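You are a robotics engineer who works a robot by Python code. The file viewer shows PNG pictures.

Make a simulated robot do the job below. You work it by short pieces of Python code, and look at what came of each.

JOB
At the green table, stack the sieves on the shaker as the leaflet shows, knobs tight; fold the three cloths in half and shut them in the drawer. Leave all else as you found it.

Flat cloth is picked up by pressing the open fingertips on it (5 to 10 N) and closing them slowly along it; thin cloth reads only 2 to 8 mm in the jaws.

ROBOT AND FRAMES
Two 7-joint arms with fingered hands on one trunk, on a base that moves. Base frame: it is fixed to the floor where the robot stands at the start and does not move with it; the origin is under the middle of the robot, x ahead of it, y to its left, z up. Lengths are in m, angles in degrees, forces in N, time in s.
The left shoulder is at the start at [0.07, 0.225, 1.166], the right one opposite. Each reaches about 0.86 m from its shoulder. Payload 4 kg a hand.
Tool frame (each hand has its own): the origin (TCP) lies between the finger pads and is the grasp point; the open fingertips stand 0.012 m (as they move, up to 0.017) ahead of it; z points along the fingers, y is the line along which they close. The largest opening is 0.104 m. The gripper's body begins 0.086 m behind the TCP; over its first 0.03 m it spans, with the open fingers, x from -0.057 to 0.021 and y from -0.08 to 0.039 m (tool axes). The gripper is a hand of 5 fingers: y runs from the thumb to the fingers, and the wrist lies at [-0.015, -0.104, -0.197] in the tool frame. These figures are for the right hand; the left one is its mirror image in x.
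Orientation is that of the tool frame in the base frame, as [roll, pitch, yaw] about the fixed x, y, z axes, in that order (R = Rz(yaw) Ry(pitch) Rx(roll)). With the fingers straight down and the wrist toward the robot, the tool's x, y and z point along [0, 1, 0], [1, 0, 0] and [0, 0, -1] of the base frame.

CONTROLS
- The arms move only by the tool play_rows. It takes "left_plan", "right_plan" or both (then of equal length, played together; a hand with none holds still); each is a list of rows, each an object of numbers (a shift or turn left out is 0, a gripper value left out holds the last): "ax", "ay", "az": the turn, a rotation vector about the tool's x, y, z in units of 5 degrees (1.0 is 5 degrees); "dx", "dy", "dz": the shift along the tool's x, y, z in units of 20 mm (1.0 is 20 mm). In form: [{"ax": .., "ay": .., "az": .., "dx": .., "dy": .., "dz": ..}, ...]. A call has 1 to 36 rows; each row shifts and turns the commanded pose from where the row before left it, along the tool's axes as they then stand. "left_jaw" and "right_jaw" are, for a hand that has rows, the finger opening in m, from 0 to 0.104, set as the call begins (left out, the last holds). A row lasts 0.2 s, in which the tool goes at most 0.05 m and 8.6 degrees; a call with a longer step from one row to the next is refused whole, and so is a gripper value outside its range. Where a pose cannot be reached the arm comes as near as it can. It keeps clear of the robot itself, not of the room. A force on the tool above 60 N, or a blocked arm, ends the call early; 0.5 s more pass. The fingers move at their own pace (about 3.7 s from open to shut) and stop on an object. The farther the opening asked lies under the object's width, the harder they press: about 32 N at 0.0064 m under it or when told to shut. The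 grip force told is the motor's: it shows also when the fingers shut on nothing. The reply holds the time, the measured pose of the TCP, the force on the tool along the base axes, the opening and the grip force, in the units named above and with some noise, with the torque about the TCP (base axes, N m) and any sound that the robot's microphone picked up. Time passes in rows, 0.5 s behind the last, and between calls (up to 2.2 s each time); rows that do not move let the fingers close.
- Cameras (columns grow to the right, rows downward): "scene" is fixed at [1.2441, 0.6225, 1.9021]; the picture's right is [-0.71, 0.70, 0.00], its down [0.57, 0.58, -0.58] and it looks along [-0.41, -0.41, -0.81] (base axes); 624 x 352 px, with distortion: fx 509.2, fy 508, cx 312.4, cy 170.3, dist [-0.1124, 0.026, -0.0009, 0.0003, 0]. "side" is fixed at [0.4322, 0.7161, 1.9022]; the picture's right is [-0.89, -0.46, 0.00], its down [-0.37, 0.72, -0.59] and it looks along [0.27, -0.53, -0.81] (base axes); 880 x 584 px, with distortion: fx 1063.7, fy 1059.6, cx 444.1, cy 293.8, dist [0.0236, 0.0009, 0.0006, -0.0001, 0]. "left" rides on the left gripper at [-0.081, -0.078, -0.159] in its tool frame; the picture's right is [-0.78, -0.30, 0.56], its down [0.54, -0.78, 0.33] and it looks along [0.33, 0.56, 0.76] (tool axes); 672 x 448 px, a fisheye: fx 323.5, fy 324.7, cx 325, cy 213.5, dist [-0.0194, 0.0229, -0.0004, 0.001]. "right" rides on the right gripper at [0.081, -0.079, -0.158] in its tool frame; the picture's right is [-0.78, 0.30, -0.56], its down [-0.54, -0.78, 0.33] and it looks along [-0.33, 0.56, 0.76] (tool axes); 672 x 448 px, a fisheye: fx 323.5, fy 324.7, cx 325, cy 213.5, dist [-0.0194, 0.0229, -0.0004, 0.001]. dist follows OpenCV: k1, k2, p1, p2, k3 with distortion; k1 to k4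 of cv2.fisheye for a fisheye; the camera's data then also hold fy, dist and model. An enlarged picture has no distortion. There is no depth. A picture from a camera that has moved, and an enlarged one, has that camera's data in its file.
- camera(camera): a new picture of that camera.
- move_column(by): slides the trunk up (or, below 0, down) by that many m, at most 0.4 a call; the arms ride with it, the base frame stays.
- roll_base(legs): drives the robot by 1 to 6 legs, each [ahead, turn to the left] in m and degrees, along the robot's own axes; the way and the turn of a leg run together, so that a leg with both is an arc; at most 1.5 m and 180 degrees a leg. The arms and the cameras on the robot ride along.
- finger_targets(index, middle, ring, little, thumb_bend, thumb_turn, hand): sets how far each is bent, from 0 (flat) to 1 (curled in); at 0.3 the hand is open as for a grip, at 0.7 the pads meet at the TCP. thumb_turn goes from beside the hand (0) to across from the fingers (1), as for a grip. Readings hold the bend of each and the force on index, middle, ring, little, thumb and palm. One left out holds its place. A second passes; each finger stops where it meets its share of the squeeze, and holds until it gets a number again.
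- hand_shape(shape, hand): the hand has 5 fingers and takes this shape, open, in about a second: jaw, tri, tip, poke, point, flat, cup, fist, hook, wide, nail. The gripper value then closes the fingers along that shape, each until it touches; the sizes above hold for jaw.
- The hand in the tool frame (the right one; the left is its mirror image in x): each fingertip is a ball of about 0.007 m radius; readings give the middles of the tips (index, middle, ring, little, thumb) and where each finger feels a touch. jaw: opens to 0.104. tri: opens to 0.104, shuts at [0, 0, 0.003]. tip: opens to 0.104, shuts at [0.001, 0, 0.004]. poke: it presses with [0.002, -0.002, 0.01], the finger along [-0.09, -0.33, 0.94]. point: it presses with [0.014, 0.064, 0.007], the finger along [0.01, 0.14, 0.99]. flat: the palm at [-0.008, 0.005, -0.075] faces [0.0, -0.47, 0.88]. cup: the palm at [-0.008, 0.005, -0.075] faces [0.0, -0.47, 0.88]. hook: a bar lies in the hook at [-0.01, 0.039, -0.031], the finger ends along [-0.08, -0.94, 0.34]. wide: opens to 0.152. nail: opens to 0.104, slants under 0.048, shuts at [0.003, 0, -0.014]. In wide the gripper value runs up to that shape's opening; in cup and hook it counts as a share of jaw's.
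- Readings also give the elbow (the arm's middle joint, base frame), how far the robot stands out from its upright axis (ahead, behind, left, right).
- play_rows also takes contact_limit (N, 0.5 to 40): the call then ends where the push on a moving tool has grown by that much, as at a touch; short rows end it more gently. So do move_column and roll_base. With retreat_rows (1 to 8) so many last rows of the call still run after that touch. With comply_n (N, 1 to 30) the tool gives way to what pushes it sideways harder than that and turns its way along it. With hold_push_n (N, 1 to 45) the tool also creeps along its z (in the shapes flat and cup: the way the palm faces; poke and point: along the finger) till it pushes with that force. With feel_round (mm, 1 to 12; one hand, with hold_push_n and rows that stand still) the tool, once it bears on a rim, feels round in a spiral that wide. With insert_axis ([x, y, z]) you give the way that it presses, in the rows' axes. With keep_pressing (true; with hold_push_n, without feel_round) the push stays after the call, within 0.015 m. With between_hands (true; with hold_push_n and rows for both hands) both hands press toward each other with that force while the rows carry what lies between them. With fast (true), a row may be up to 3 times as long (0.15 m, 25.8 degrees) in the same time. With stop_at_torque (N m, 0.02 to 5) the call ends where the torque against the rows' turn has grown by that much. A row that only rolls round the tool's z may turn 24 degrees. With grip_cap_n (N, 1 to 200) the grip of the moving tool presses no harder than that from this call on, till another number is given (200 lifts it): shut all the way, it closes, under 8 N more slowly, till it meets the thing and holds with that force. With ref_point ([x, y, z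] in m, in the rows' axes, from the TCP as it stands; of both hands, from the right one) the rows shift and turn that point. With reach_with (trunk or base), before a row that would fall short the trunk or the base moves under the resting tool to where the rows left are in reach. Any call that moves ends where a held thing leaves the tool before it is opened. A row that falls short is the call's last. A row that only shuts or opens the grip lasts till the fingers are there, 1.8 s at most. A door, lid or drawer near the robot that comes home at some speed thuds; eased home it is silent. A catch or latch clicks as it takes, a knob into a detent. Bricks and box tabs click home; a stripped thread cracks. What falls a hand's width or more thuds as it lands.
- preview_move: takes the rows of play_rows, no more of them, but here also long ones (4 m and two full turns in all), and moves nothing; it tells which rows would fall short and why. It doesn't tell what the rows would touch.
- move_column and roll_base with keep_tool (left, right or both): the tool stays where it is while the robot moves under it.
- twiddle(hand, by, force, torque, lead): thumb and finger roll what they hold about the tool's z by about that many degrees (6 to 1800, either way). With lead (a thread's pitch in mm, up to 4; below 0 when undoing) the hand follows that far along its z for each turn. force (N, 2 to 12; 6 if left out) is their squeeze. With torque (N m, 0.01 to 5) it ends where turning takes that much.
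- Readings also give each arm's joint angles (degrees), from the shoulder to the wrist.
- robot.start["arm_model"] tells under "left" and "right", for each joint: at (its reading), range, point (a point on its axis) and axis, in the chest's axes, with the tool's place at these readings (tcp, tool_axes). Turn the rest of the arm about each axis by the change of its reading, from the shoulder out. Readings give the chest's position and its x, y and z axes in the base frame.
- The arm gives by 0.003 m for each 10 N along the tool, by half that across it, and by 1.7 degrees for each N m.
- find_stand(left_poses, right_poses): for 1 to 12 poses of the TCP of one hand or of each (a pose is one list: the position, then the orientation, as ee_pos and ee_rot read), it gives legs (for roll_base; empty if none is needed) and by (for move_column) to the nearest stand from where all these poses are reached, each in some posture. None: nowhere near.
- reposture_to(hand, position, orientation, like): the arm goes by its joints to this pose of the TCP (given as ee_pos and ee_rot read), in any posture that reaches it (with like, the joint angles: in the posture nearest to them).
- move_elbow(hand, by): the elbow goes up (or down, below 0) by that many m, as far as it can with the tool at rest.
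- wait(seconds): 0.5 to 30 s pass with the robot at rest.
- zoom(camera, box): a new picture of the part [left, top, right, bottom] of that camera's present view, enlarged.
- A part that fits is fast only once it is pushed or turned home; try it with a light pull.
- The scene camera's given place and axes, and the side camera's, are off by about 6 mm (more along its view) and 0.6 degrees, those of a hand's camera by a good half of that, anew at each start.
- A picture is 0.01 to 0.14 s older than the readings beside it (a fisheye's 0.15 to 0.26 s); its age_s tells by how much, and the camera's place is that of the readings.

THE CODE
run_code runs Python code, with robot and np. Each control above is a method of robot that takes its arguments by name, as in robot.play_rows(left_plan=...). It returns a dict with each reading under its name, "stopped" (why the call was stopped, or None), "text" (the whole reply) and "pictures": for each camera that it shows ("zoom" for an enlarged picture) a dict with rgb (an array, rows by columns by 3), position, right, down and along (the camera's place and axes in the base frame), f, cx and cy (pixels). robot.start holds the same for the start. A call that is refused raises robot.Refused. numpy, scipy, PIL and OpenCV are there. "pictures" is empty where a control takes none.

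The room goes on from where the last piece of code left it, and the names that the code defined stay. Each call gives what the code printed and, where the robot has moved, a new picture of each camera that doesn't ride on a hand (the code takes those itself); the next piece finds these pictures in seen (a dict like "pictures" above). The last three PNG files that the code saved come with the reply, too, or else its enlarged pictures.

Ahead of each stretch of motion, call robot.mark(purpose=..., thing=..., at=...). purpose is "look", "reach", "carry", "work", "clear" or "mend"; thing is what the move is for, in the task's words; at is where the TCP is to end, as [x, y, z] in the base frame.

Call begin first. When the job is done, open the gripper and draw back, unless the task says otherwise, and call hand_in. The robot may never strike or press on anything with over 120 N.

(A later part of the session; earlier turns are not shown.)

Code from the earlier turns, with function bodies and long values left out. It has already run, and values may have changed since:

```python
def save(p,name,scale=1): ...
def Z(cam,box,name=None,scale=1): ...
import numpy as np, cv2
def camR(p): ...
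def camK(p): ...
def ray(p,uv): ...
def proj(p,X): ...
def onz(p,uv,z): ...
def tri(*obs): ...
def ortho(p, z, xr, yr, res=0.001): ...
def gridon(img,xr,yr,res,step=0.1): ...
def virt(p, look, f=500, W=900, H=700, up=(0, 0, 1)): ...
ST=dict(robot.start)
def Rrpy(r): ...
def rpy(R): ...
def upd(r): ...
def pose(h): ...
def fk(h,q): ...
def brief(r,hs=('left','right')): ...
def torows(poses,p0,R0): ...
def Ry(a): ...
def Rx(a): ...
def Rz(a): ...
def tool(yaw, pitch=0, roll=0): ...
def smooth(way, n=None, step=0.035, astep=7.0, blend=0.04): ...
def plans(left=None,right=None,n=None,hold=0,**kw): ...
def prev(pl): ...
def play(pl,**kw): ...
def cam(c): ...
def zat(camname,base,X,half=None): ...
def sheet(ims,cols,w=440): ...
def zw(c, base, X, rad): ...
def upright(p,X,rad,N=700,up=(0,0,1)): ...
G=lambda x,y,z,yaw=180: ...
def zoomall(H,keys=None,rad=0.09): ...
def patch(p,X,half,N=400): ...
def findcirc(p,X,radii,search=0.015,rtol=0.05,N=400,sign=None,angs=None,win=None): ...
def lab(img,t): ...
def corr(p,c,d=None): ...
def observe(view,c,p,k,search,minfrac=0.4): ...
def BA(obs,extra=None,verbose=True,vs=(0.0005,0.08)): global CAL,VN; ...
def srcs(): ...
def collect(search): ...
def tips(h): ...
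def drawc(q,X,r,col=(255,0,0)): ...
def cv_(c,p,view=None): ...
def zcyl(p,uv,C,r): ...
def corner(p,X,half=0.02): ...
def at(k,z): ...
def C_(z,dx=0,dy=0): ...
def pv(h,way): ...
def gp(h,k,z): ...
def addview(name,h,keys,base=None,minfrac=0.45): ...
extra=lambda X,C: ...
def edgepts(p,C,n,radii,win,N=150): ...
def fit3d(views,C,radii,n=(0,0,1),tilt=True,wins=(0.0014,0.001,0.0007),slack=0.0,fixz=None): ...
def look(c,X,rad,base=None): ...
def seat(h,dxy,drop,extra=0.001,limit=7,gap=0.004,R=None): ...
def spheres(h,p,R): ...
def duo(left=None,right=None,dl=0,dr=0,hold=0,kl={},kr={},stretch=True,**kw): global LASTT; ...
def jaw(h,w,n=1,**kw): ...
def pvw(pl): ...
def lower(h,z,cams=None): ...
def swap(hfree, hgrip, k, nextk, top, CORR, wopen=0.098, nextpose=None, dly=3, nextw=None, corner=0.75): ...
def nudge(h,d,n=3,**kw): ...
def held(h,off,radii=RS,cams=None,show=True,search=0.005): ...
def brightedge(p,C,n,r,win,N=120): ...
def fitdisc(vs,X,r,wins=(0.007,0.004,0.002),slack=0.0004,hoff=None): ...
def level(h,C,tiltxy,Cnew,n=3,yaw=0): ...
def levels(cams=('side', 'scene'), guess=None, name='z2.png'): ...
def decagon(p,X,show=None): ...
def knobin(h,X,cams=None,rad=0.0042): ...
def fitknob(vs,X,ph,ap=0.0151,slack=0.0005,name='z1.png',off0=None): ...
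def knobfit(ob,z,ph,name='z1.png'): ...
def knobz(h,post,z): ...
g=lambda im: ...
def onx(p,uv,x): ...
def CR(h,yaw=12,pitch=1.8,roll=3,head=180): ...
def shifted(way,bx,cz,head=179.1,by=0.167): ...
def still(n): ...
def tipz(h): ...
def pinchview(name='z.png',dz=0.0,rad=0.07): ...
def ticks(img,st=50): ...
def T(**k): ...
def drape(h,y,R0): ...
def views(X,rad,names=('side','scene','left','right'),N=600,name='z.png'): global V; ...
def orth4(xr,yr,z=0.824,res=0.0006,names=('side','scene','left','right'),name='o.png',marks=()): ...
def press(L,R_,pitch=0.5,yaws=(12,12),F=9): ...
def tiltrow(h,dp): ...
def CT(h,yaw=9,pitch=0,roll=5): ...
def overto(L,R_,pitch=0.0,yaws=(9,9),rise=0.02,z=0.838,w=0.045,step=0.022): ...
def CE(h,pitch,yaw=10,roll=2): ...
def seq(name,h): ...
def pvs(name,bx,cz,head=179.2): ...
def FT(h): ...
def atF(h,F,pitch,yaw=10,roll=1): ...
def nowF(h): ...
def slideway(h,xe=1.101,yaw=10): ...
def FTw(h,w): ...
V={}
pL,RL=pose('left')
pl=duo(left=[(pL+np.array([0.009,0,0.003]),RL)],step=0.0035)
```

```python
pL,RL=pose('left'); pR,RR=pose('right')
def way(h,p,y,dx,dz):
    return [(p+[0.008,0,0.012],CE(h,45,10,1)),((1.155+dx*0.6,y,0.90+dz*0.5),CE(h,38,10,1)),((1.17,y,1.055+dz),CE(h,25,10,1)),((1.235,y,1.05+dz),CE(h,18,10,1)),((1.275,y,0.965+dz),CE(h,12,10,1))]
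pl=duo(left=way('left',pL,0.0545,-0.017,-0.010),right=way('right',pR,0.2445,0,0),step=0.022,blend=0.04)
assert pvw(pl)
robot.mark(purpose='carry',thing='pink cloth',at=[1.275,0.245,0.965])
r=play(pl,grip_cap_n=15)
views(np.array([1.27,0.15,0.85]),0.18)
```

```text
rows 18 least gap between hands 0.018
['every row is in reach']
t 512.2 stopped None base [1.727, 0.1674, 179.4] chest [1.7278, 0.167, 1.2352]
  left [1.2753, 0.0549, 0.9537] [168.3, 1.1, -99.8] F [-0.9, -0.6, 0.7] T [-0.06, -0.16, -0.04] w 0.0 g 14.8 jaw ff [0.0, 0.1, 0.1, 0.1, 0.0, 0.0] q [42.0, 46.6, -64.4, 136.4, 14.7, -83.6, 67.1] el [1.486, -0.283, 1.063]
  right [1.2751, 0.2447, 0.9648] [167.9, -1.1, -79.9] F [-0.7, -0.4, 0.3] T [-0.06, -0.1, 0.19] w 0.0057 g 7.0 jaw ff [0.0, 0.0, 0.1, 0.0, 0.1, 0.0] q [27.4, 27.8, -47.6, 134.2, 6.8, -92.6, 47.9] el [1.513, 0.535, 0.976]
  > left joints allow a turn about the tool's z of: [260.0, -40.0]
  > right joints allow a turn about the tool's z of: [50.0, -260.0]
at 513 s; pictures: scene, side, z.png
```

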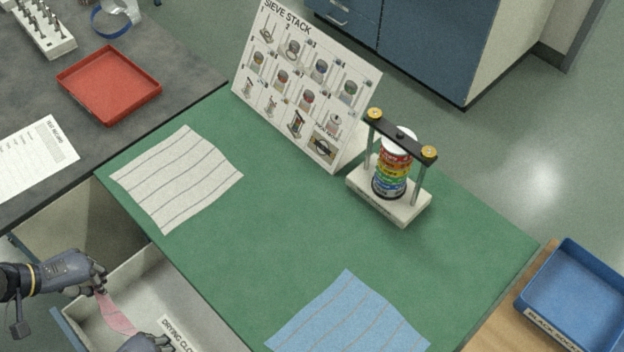

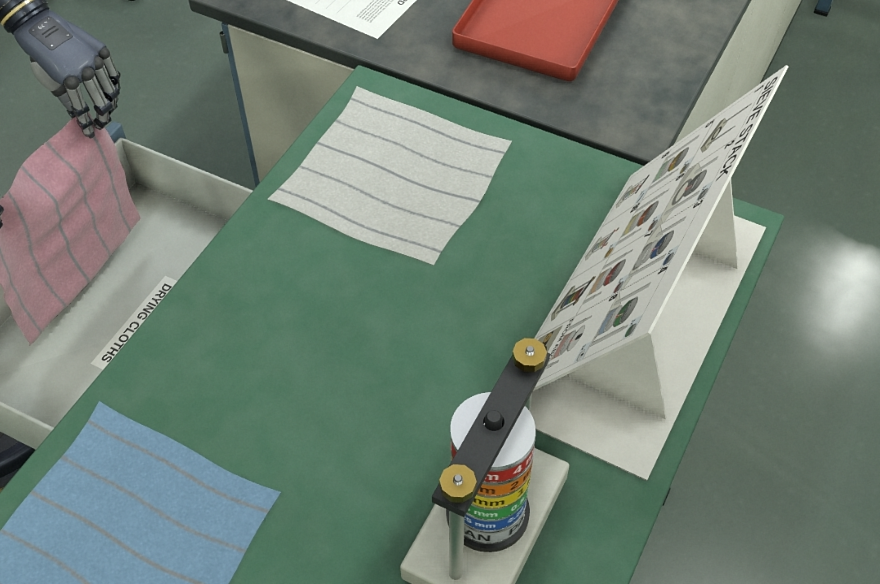

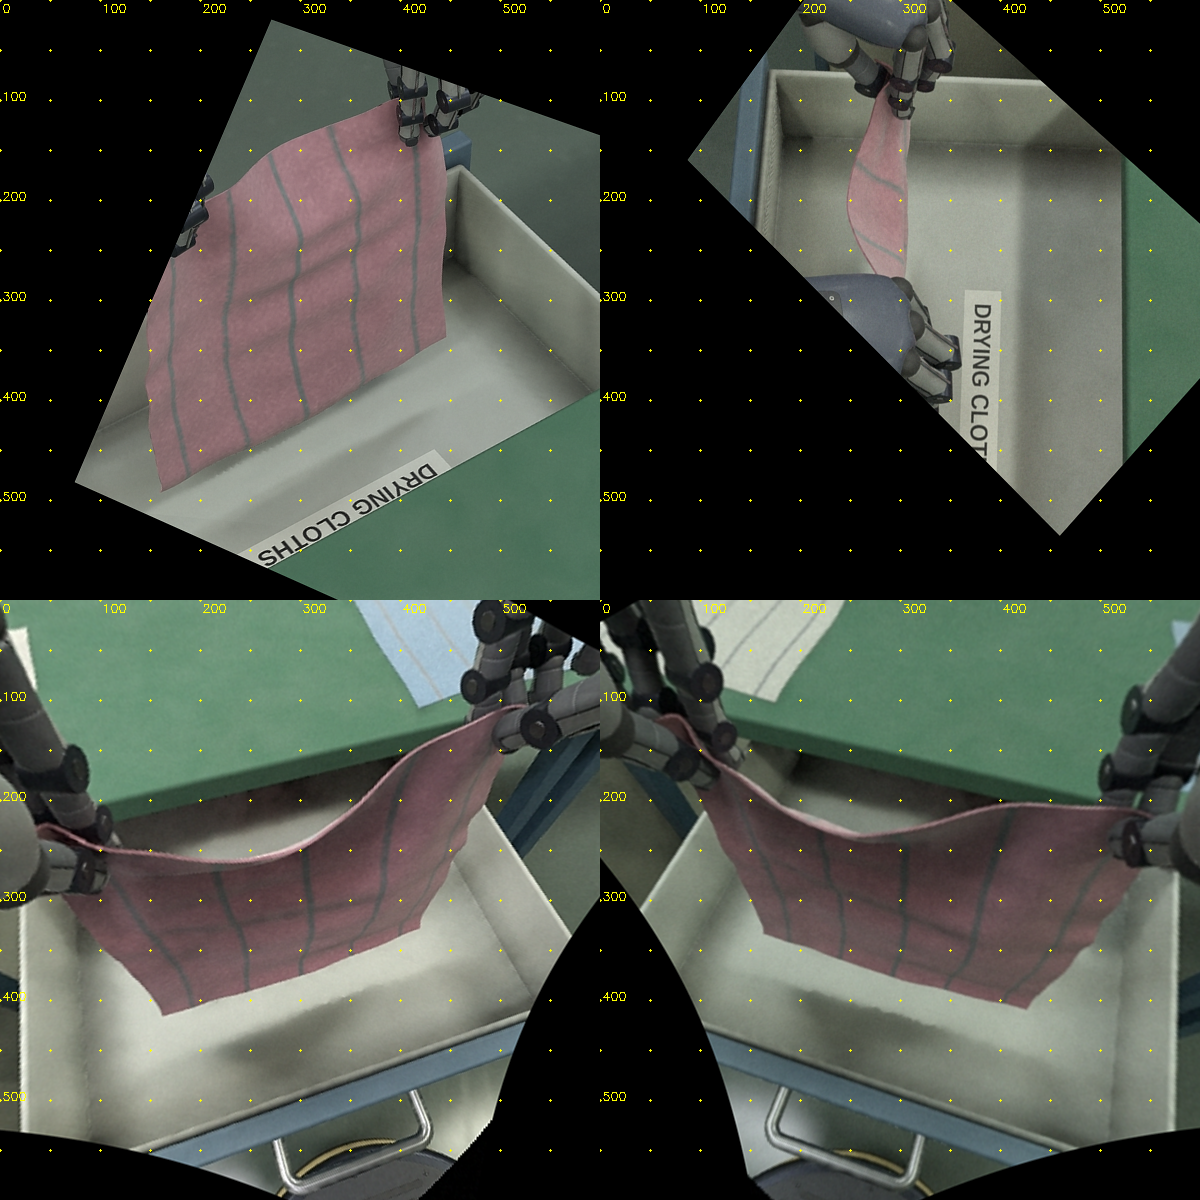

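```python
print('L',T(side=(446,337),left=(164,416),right=(164,333)))
print('R',T(side=(162,492),left=(421,328),right=(428,409)))
print('mid',T(side=(309,416),left=(303,374),right=(295,376)))
print('top mid',T(side=(270,152),left=(306,246),right=(305,231)))
print(tipz('left'),tipz('right'),sep='\n')
```

```text
L (array([1.28 , 0.019, 0.725]), array([0.0028, 0.0034, 0.0009]))
R (array([1.273, 0.267, 0.727]), array([0.0054, 0.0034, 0.004 ]))
mid (array([1.279, 0.146, 0.72 ]), array([0.0078, 0.0042, 0.004 ]))
top mid (array([1.298, 0.152, 0.958]), array([0.0031, 0.0094, 0.0092]))
[[1.2715 0.0629 0.95  ]
 [1.2694 0.0448 0.9499]
 [1.2724 0.0279 0.9537]
 [1.2685 0.0135 0.9652]
 [1.2802 0.0552 0.9487]]
[[1.2622 0.2371 0.9631]
 [1.2591 0.2533 0.9636]
 [1.2584 0.2708 0.9664]
 [1.2583 0.286  0.9785]
 [1.274  0.244  0.9637]]
at 513 s; pictures: none, as the robot has not moved
```

```python
def way(h,y,dz,dx):
    return [((1.266+dx,y,0.935+dz),CE(h,12,10,1)),((1.258+dx,y,0.918+dz),CE(h,13,10,1)),((1.153+dx,y,0.815+dz),CE(h,28,10,1))]
pl=duo(left=way('left',0.0535,-0.011,-0.004),right=way('right',0.2465,0,0),step=0.014,blend=0.012)
assert pvw(pl)
robot.mark(purpose='work',thing='pink cloth',at=[1.153,0.2465,0.815])
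r=play(pl)
views(np.array([1.2,0.15,0.73]),0.17)
```

```text
rows 16 least gap between hands 0.019
['every row is in reach']
t 517.3 stopped None base [1.7271, 0.1674, 179.4] chest [1.728, 0.1669, 1.2354]
  left [1.1486, 0.0537, 0.8039] [151.8, 1.0, -100.0] F [-0.6, -0.6, 0.0] T [-0.09, -0.12, -0.16] w 0.0 g 15.1 jaw ff [0.1, 0.1, 0.0, 0.0, 0.0, 0.1] q [30.2, 36.7, -67.0, 97.3, -23.1, -45.3, 81.5] el [1.508, -0.238, 1.001]
  right [1.1527, 0.2469, 0.8146] [152.0, -1.1, -80.1] F [1.3, 0.0, -1.0] T [-0.11, 0.05, 0.09] w 0.0057 g 6.7 jaw ff [0.1, 0.0, 0.0, 0.0, 0.0, 0.0] q [18.8, 24.2, -49.4, 97.3, -21.0, -44.2, 59.9] el [1.551, 0.516, 0.949]
  > left joints allow a turn about the tool's z of: [320.0, -130.0]
  > right joints allow a turn about the tool's z of: [60.0, -330.0]
at 518 s; pictures: scene, side, z.png
```

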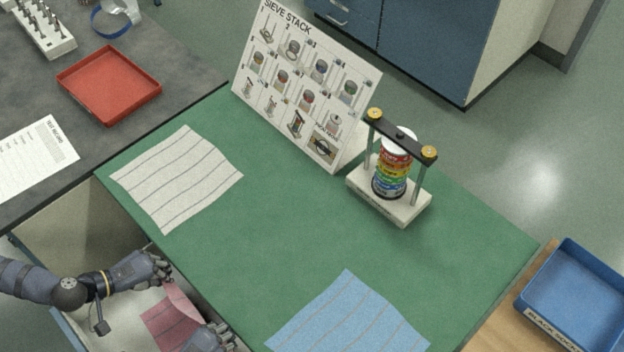

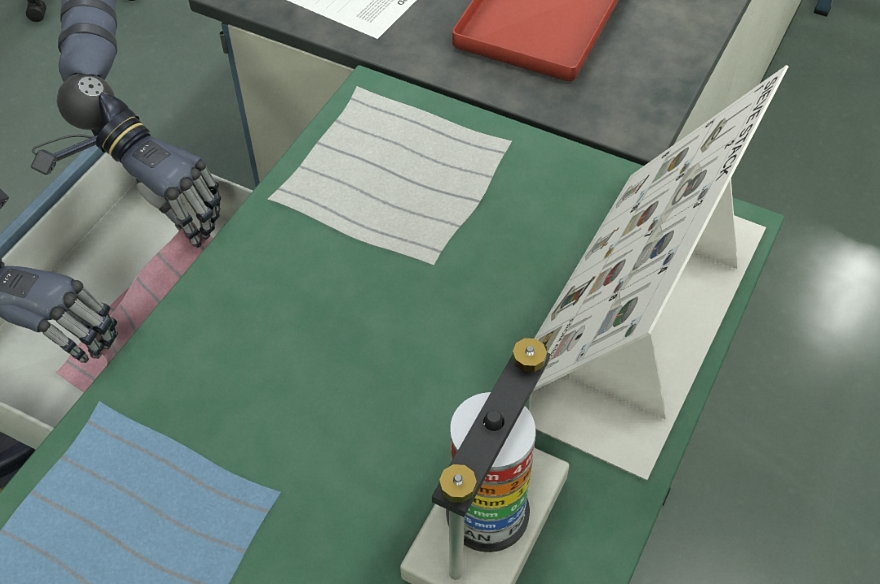

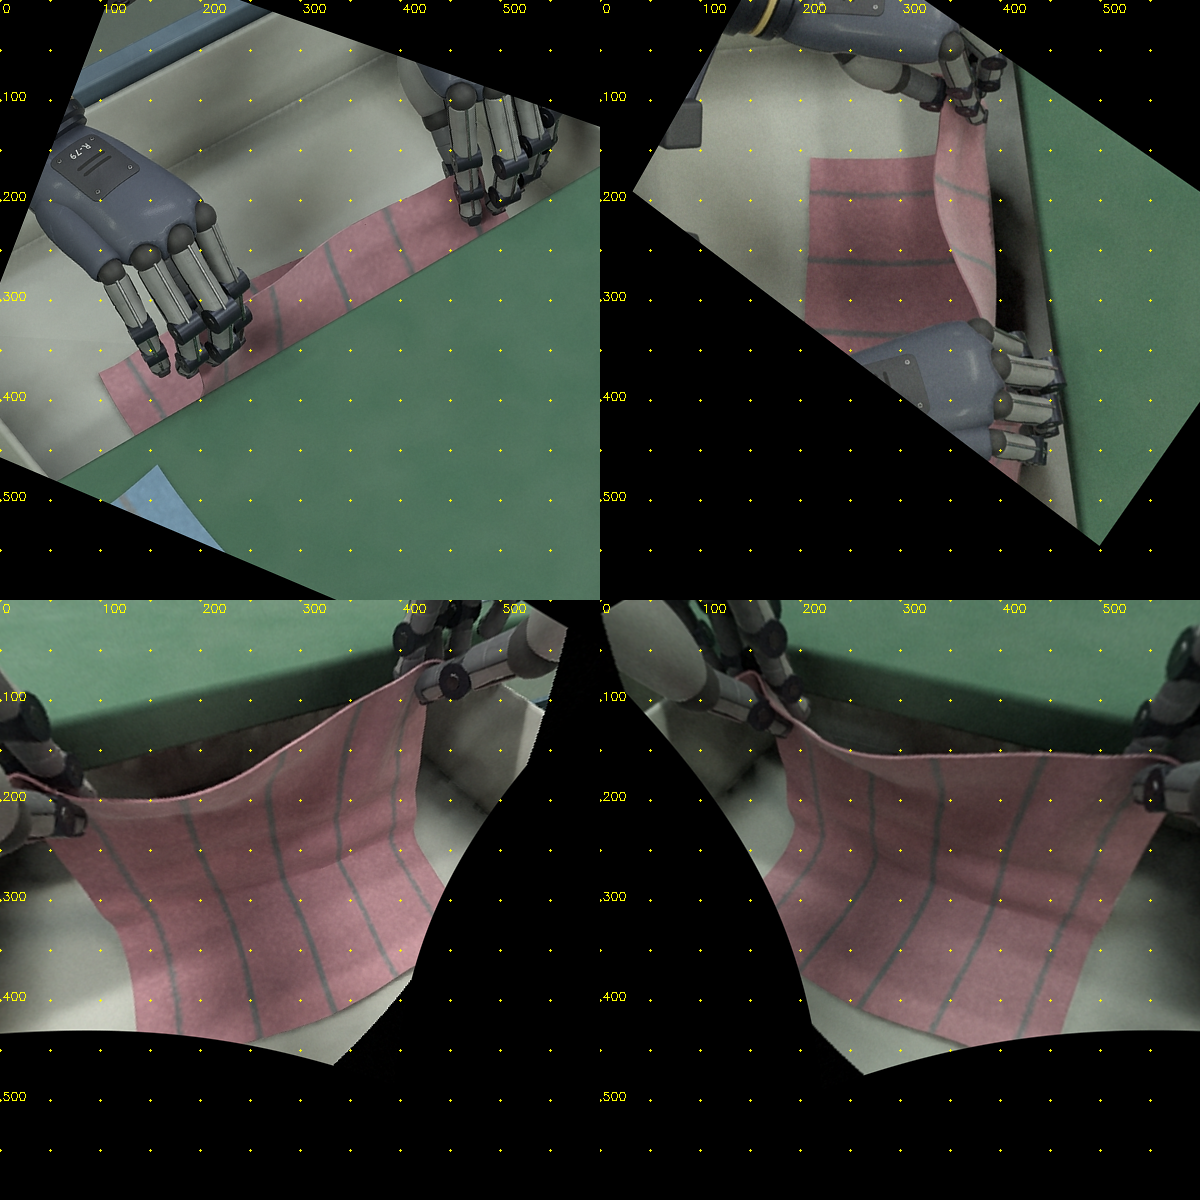

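```python
print('Lcorner',onz(V['scene'],(210,158),0.687).round(3),'Rcorner',onz(V['side'],(99,373),0.687).round(3))
orth4((1.10,1.34),(-0.02,0.32),z=0.687,res=0.0006)
```

```text
Lcorner [1.248 0.026 0.687] Rcorner [1.255 0.267 0.687]
at 518 s; pictures: o.png
```

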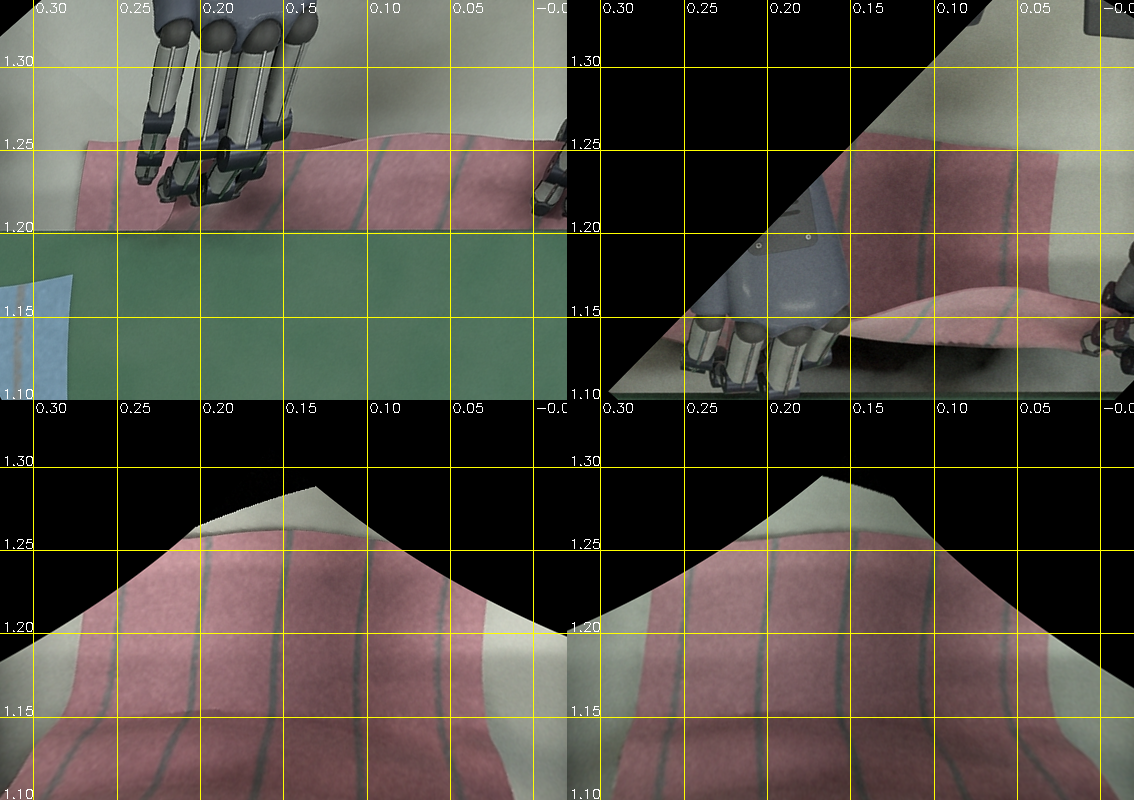

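```python
def way(h,y,xe,ze,dz):
    dx=xe-1.245
    return [((1.198+dx*0.45,y,0.776+dz),CE(h,22,10,1)),((1.232+dx*0.85,y,0.732+dz*0.4),CE(h,15,10,1)),((xe,y,ze),CE(h,12,10,1))]
pl=duo(left=way('left',0.0535,1.224,0.707,-0.008),right=way('right',0.2465,1.245,0.704,0),step=0.014,blend=0.025)
assert pvw(pl)
robot.mark(purpose='work',thing='pink cloth',at=[1.245,0.2465,0.704])
r=play(pl)
print(tipz('left'),tipz('right'),sep='\n')
views(np.array([1.2,0.15,0.70]),0.16)
pinchview('z2.png',rad=0.07)
```

```text
rows 12 least gap between hands 0.023
['every row is in reach']
t 520.5 stopped None base [1.7271, 0.1674, 179.4] chest [1.7281, 0.167, 1.2353]
  left [1.2249, 0.0538, 0.707] [168.4, 1.0, -100.2] F [-0.1, -0.5, -0.4] T [0.0, 0.12, -0.13] w 0.0 g 14.9 jaw ff [0.0, 0.1, 0.0, 0.0, 0.0, 0.0] q [27.3, 35.6, -72.7, 93.7, -11.3, -47.3, 76.7] el [1.52, -0.232, 0.99]
  right [1.2451, 0.2466, 0.7043] [167.9, -0.7, -80.0] F [-0.6, -0.2, 1.3] T [0.01, -0.23, 0.09] w 0.0057 g 6.7 jaw ff [0.0, 0.0, 0.0, 0.0, 0.1, 0.0] q [12.1, 24.4, -54.0, 93.9, -16.0, -47.6, 58.7] el [1.587, 0.515, 0.937]
  > left joints allow a turn about the tool's z of: [330.0, -140.0]
  > right joints allow a turn about the tool's z of: [70.0, -80.0]
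[[1.2204 0.0615 0.7031]
 [1.2189 0.0438 0.7032]
 [1.2218 0.0268 0.7071]
 [1.2178 0.0125 0.7186]
 [1.2298 0.054  0.7021]]
[[1.2322 0.239  0.7026]
 [1.2291 0.2552 0.7032]
 [1.2285 0.2727 0.7061]
 [1.2284 0.2878 0.7183]
 [1.244  0.2459 0.7032]]
at 521 s; pictures: scene, side, z.png, z2.png
```

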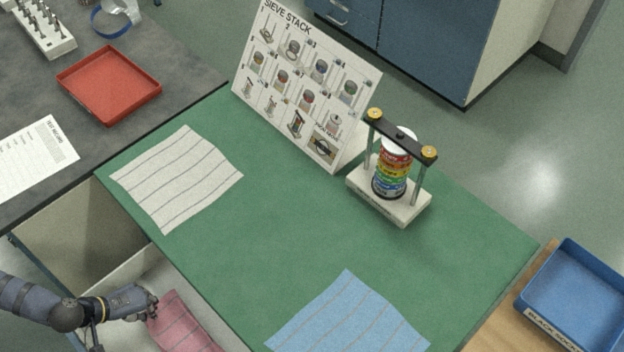

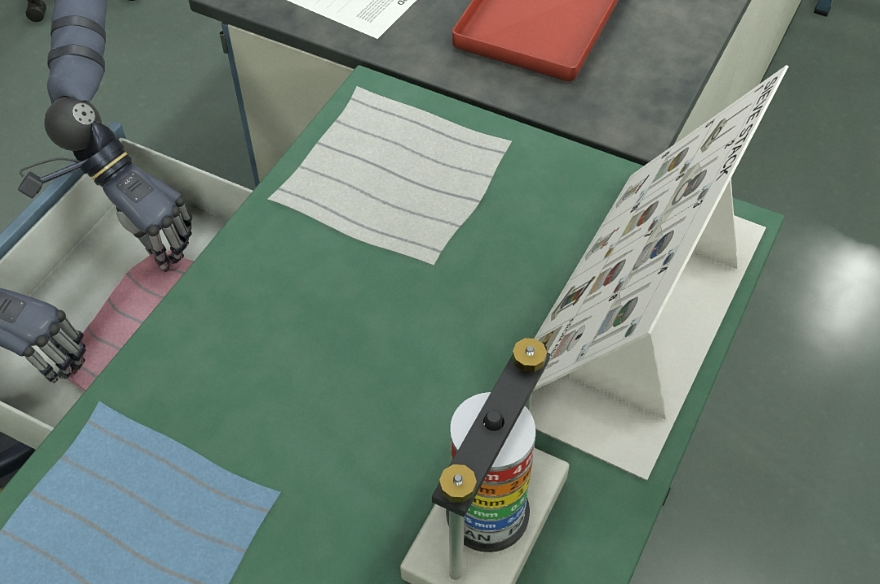

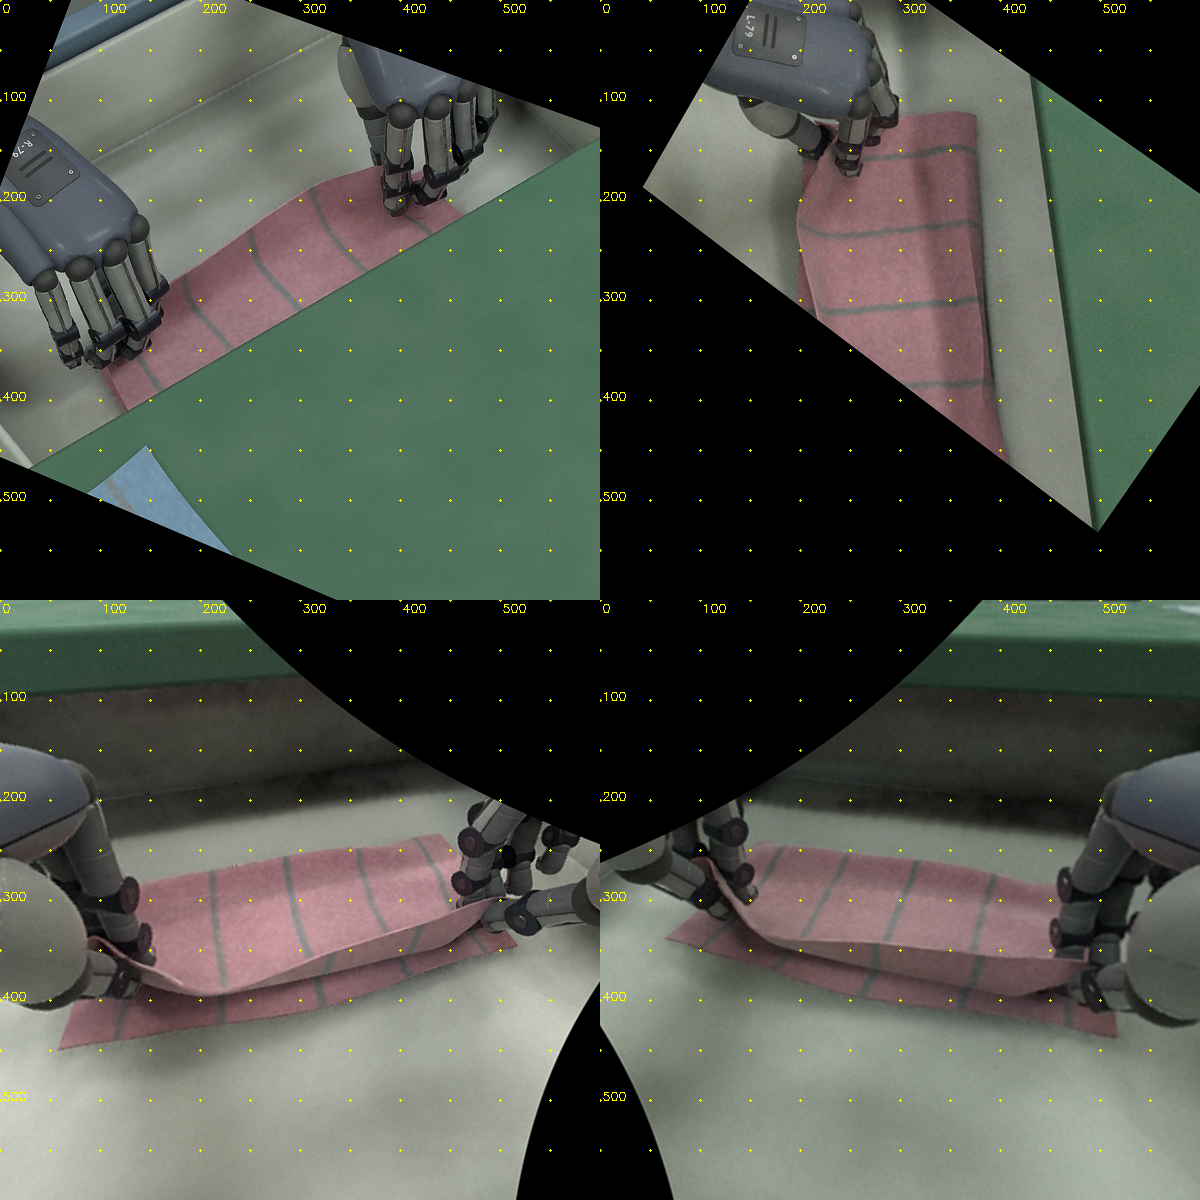

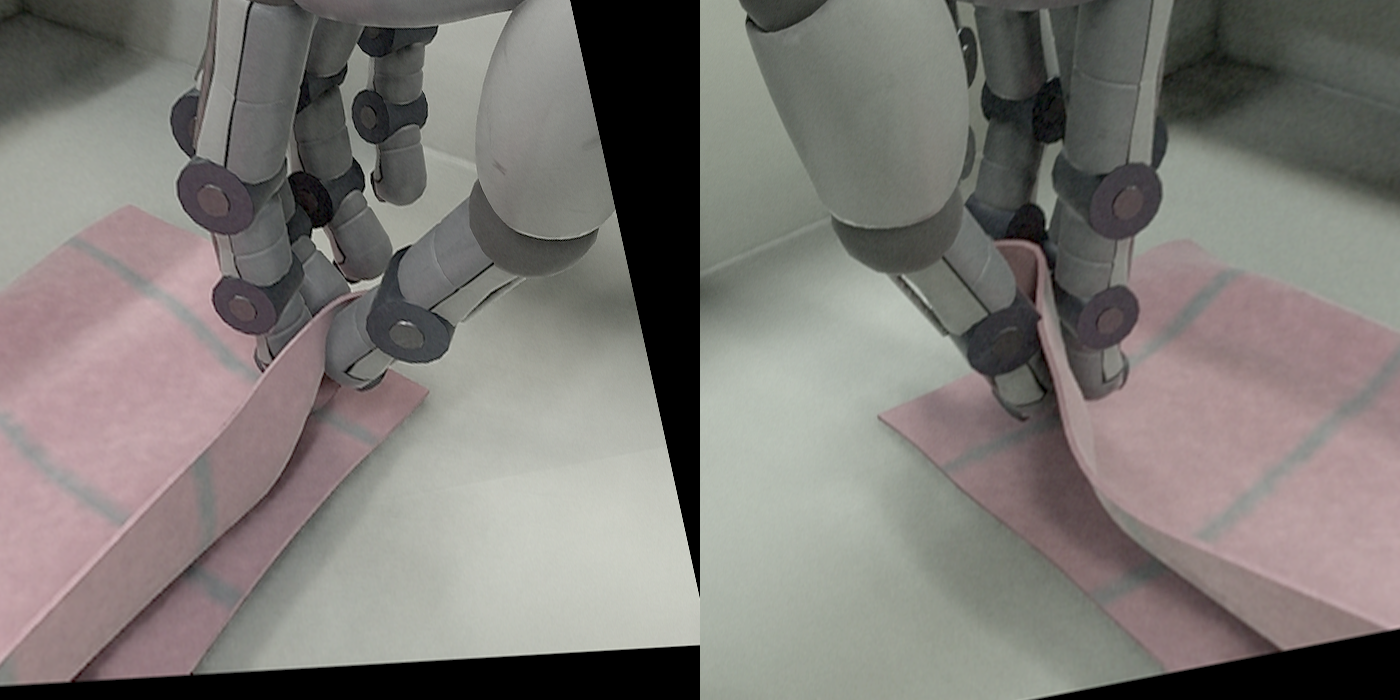

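```python
def way(h,y):
    return [((1.268,y,0.7045),CE(h,3,10,1)),((1.270,y,0.725),CE(h,3,10,1)),((1.235,y,0.80),CE(h,6,10,1))]
pl=duo(left=way('left',0.0535),right=way('right',0.2465),step=0.009,blend=0.006,kl={},kr={})
# slow along the stroke, quicker on the way up
def seg(ways,steps,**kw):
    out={}; cur={h:pose(h) for h in ways}; parts={h:[] for h in ways}
    for i,st in enumerate(steps):
        n=max(len(smooth([cur[h]]+[(np.array(a,float),b) for a,b in ways[h][i]],step=st,**kw)) for h in ways)
        for h in ways:
            s=smooth([cur[h]]+[(np.array(a,float),b) for a,b in ways[h][i]],n,step=st,**kw); parts[h]+=s; cur[h]=s[-1]
    global LASTT; LASTT=parts
    if len(ways)==2:
        gap=min((np.linalg.norm(a[:,None,:3]-b[None,:,:3],axis=2)-a[:,None,3]-b[None,:,3]).min() for a,b in ((spheres('left',*x),spheres('right',*y)) for x,y in zip(parts['left'],parts['right'])))
        print('rows',len(parts['left']),'gap',round(gap,3))
    return {h+'_plan':torows(parts[h],*pose(h)) for h in ways}
W={h:[[((1.268,y,0.7045),CE(h,3,10,1))],[((1.268,y,0.73),CE(h,3,10,1)),((1.225,y,0.86),CE(h,5,10,1))]] for h,y in(('left',0.0535),('right',0.2465))}
pl=seg(W,[0.008,0.03],blend=0.015)
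for k in pl: pl[k]=[dict(dy=-0.12)]*2+pl[k]
for h in('left','right'):
    pass
# the two first rows are part of the stroke: rebuild so that the end point is kept
W0={h:[[(pose(h)[0]+[0.005,0,0],pose(h)[1])]]+W[h] for h in W}
pl=seg(W0,[0.0026,0.008,0.03],blend=0.015)
assert pvw(pl)
robot.mark(purpose='clear',thing='pink cloth',at=[1.225,0.2465,0.86])
r=play(pl,left_jaw=0.025,right_jaw=0.025)
orth4((1.10,1.34),(-0.02,0.32),z=0.689,res=0.0006)
views(np.array([1.2,0.15,0.70]),0.16,names=('left','right'),N=700)
```

```text
rows 18 least gap between hands 0.014
rows 14 gap 0.013
rows 16 gap 0.013
['every row is in reach']
t 524.2 stopped None base [1.7271, 0.1674, 179.4] chest [1.7281, 0.1668, 1.2351]
  left [1.2253, 0.0529, 0.8598] [174.8, 1.1, -99.8] F [-1.9, -1.3, -0.3] T [0.07, -0.13, -0.19] w 0.0271 g 0.1 jaw ff [0.0, 0.1, 0.0, 0.0, 0.1, 0.0] q [41.6, 42.7, -69.1, 116.2, 16.7, -69.3, 64.0] el [1.478, -0.265, 1.049]
  right [1.2255, 0.2473, 0.8607] [175.3, -0.9, -80.0] F [-0.4, -1.1, -0.3] T [0.11, -0.03, -0.22] w 0.0258 g 0.1 jaw ff [0.0, 0.0, 0.0, 0.1, 0.0, 0.0] q [27.2, 27.4, -50.6, 113.3, 10.2, -77.0, 46.7] el [1.514, 0.533, 0.974]
  > left joints allow a turn about the tool's z of: [230.0, -60.0]
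  > right joints allow a turn about the tool's z of: [70.0, -220.0]
at 524 s; pictures: scene, side, o.png, z.png
```

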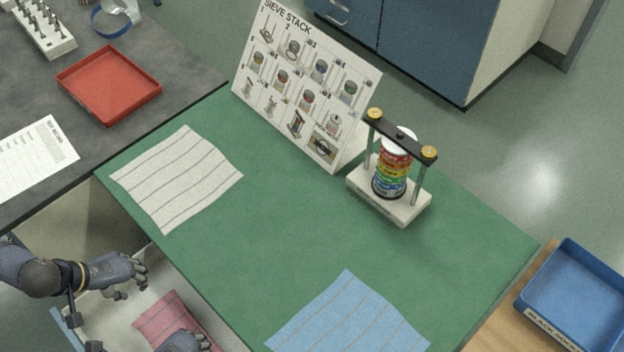

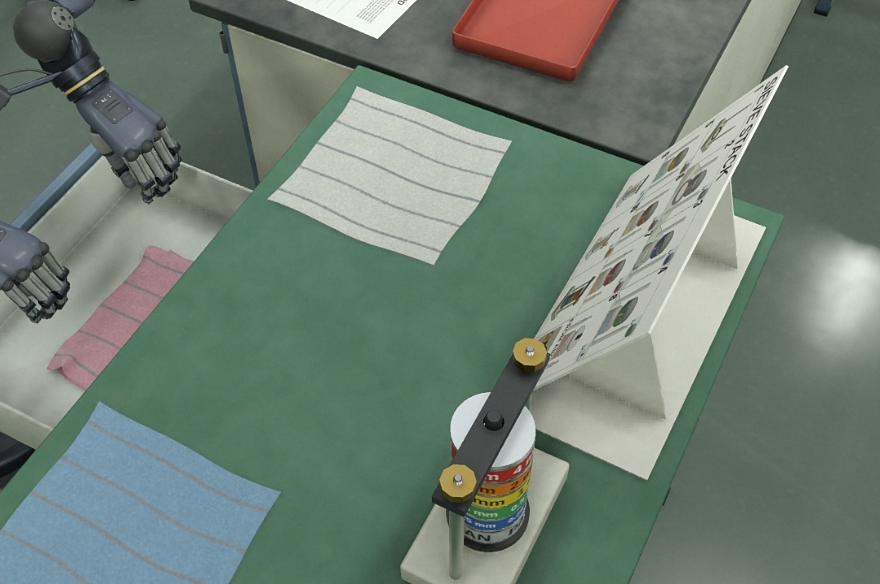

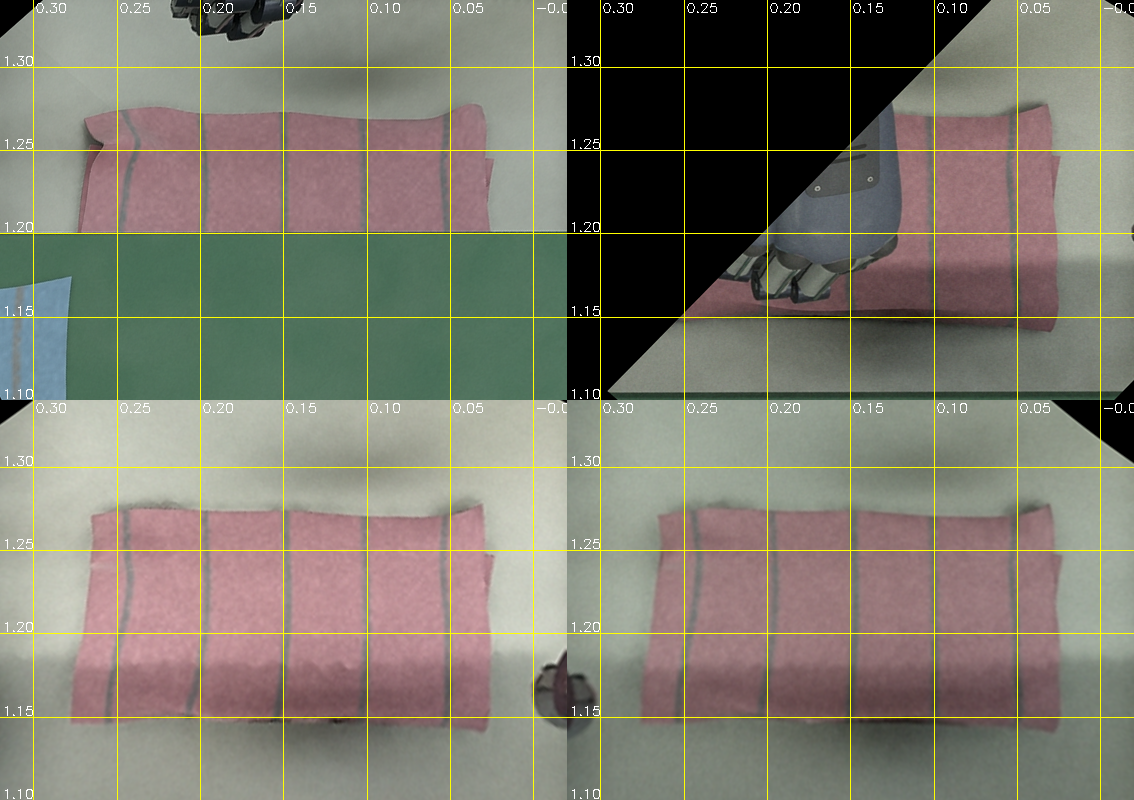

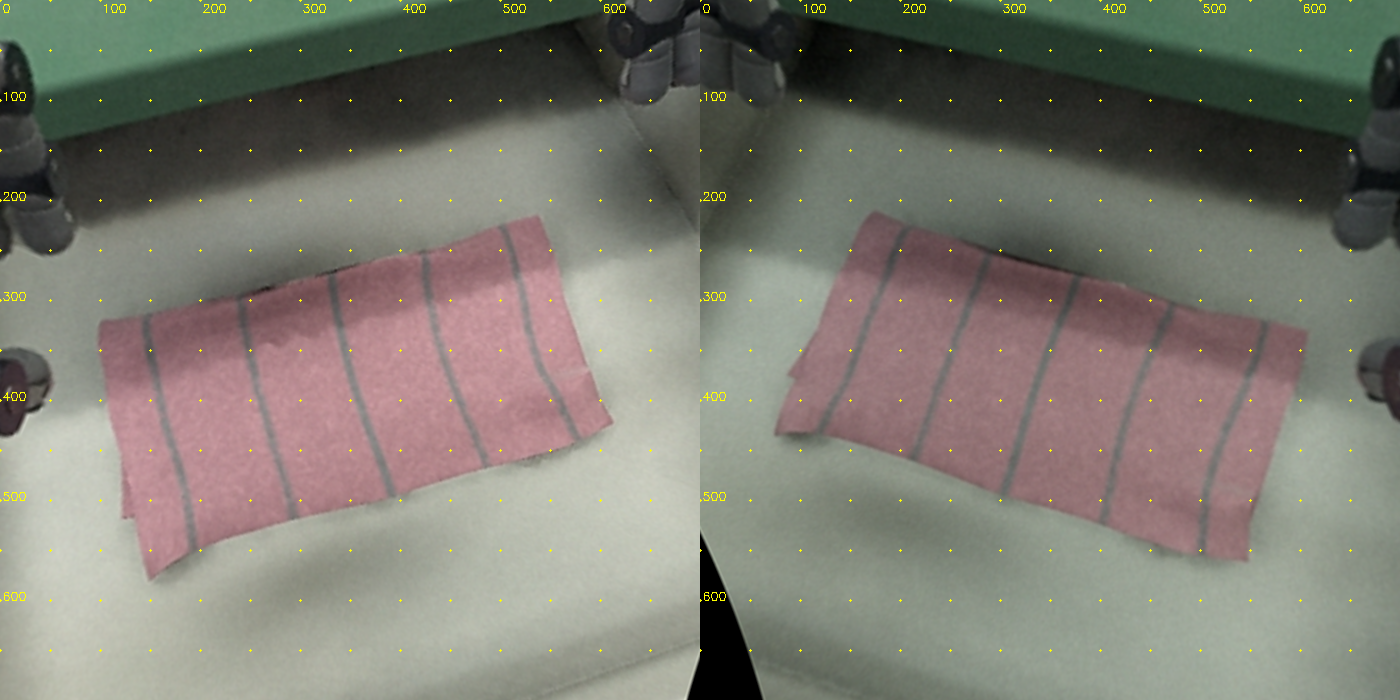

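```python
robot.mark(purpose='work',thing='pink cloth',at=[1.205,0.243,0.698])
pl=duo(left=[atF('left',(1.188,0.054,0.73),1),atF('left',(1.188,0.054,0.6975),1)],right=[atF('right',(1.186,0.243,0.73),1),atF('right',(1.186,0.243,0.6975),1)],step=0.022,blend=0.02)
r=play(pl)
rows=[dict(dz=0.12)]+[dict(dx=0.0)]*3
r=play({'left_plan':rows,'right_plan':rows},hold_push_n=3)
print(tipz('left'),tipz('right'),sep='\n')
pinchview(rad=0.08)
```

```text
rows 9 least gap between hands 0.009
t 526.5 stopped None base [1.7271, 0.1674, 179.4] chest [1.7281, 0.1668, 1.2352]
  left [1.2079, 0.0534, 0.7016] [179.1, 1.1, -100.1] F [0.1, 0.1, 0.5] T [-0.2, 0.25, 0.04] w 0.0271 g 0.1 jaw ff [0.1, 0.1, 0.0, 0.0, 0.0, 0.0] q [34.3, 32.8, -73.2, 87.9, 9.9, -49.5, 63.4] el [1.487, -0.218, 1.001]
  right [1.2052, 0.2431, 0.7014] [178.9, -1.4, -80.0] F [0.2, -1.5, 0.2] T [0.08, 0.0, 0.02] w 0.0258 g 0.1 jaw ff [0.1, 0.0, 0.0, 0.0, 0.1, 0.1] q [23.3, 20.6, -54.7, 84.3, 4.9, -53.1, 46.9] el [1.527, 0.495, 0.951]
  > left joints allow a turn about the tool's z of: [40.0, -150.0]
  > right joints allow a turn about the tool's z of: [70.0, -120.0]
t 527.8 stopped None base [1.7271, 0.1674, 179.4] chest [1.7281, 0.1669, 1.2352]
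  left [1.2081, 0.0529, 0.6964] [179.1, 1.0, -100.0] F [-0.4, -0.3, 1.1] T [-0.13, 0.08, 0.02] w 0.0232 g 0.0 jaw ff [0.0, 0.0, 0.0, 0.0, 0.0, 0.0] q [33.9, 32.4, -73.2, 87.0, 9.4, -48.8, 63.5] el [1.488, -0.216, 0.999]
  right [1.2051, 0.2434, 0.6955] [178.9, -1.3, -80.1] F [0.3, -1.3, 1.2] T [0.2, -0.02, 0.06] w 0.0258 g 0.2 jaw ff [0.0, 0.0, 0.1, 0.0, 0.0, 0.0] q [23.1, 20.2, -54.8, 83.1, 4.5, -52.2, 47.0] el [1.528, 0.493, 0.95]
  > left_mean force: [-0.35, -0.22, 0.88]
  > right_mean force: [0.18, -1.29, 0.97]
  > left joints allow a turn about the tool's z of: [40.0, -140.0]
  > right joints allow a turn about the tool's z of: [70.0, -120.0]
[[1.1938 0.0614 0.6931]
 [1.1888 0.0454 0.6926]
 [1.1881 0.0281 0.6965]
 [1.1839 0.0144 0.7075]
 [1.2195 0.0514 0.6951]]
[[1.1876 0.2339 0.6917]
 [1.1845 0.2506 0.6915]
 [1.1808 0.2684 0.6949]
 [1.176  0.2826 0.7073]
 [1.225  0.247  0.6931]]
at 528 s; pictures: scene, side, z.png
```

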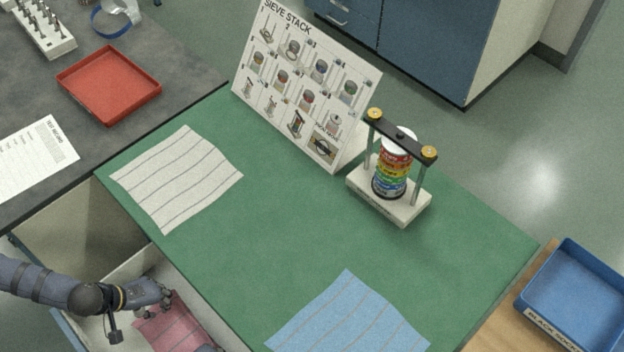

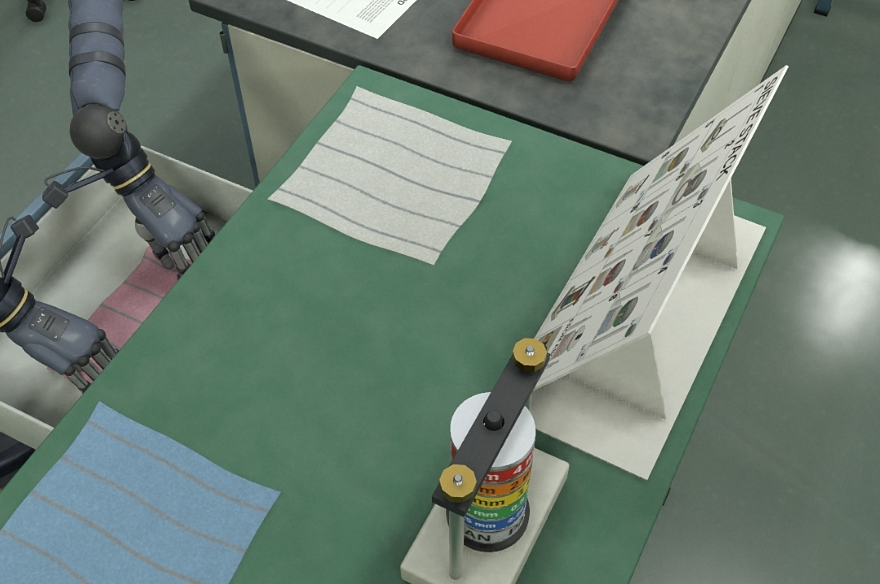

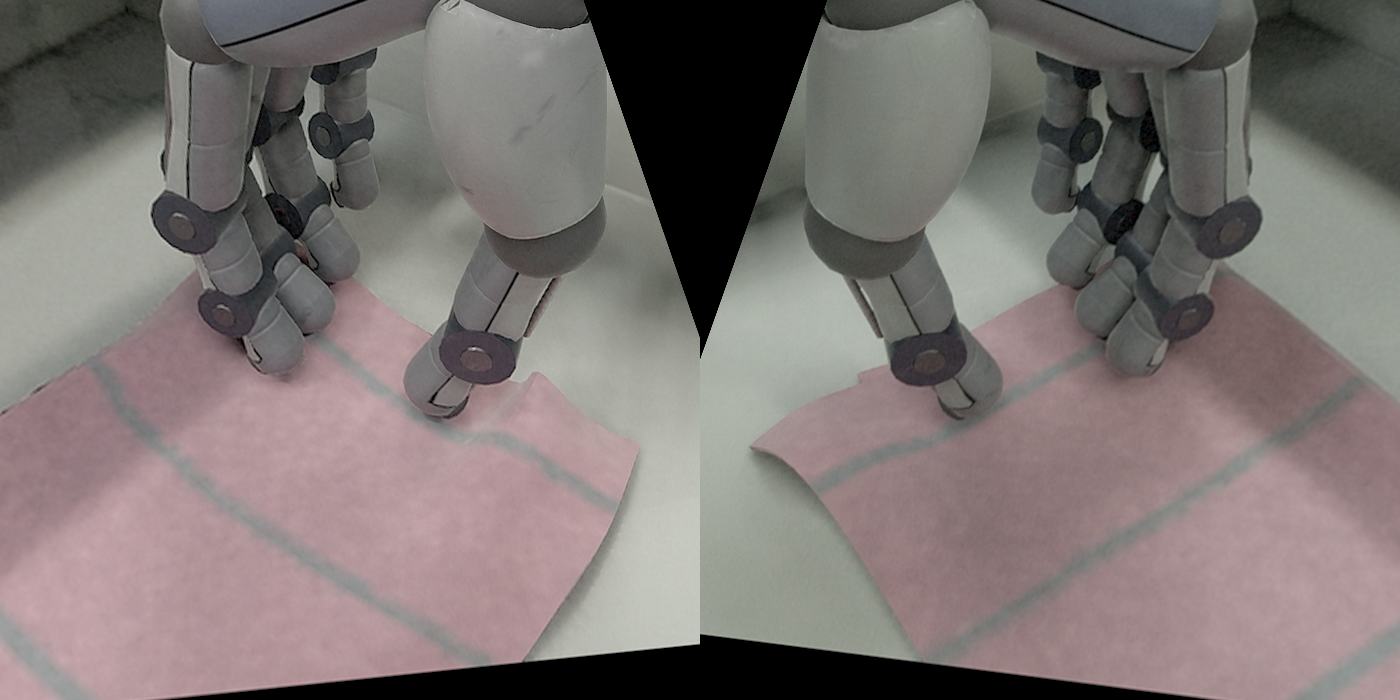

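```python
pL,RL=pose('left'); pR,RR=pose('right')
W={'left':[[(pL+[-0.023,-0.001,-0.0006],RL)],[(pL+[-0.023,0,0.03],RL),((1.215,0.053,0.86),CE('left',3,10,1))]],
   'right':[[(pR+[-0.014,0.001,-0.0003],RR)],[(pR+[-0.014,0,0.03],RR),((1.215,0.247,0.86),CE('right',3,10,1))]]}
pl=seg(W,[0.006,0.03],blend=0.015)
robot.mark(purpose='work',thing='pink cloth',at=[1.215,0.247,0.86])
r=play(pl)
orth4((1.10,1.34),(-0.02,0.32),z=0.689,res=0.0006)
```

```text
rows 12 gap 0.01
t 530.6 stopped None base [1.7271, 0.1674, 179.4] chest [1.7279, 0.1669, 1.2345]
  left [1.2158, 0.0535, 0.8603] [177.1, 0.9, -99.8] F [-0.4, -0.6, -1.1] T [0.04, 0.16, -0.06] w 0.0249 g 0.1 jaw ff [0.0, 0.0, 0.0, 0.1, 0.0, 0.0] q [43.7, 41.5, -68.8, 113.6, 21.0, -69.9, 61.7] el [1.469, -0.26, 1.052]
  right [1.2151, 0.2467, 0.8602] [177.0, -0.8, -80.1] F [-0.2, -1.4, -0.6] T [0.15, 0.01, -0.34] w 0.0258 g 0.1 jaw ff [0.0, 0.1, 0.1, 0.1, 0.1, 0.0] q [29.0, 26.1, -50.0, 110.6, 12.5, -77.8, 45.2] el [1.504, 0.526, 0.976]
  > left joints allow a turn about the tool's z of: [220.0, -60.0]
  > right joints allow a turn about the tool's z of: [70.0, -220.0]
at 531 s; pictures: scene, side, o.png
```

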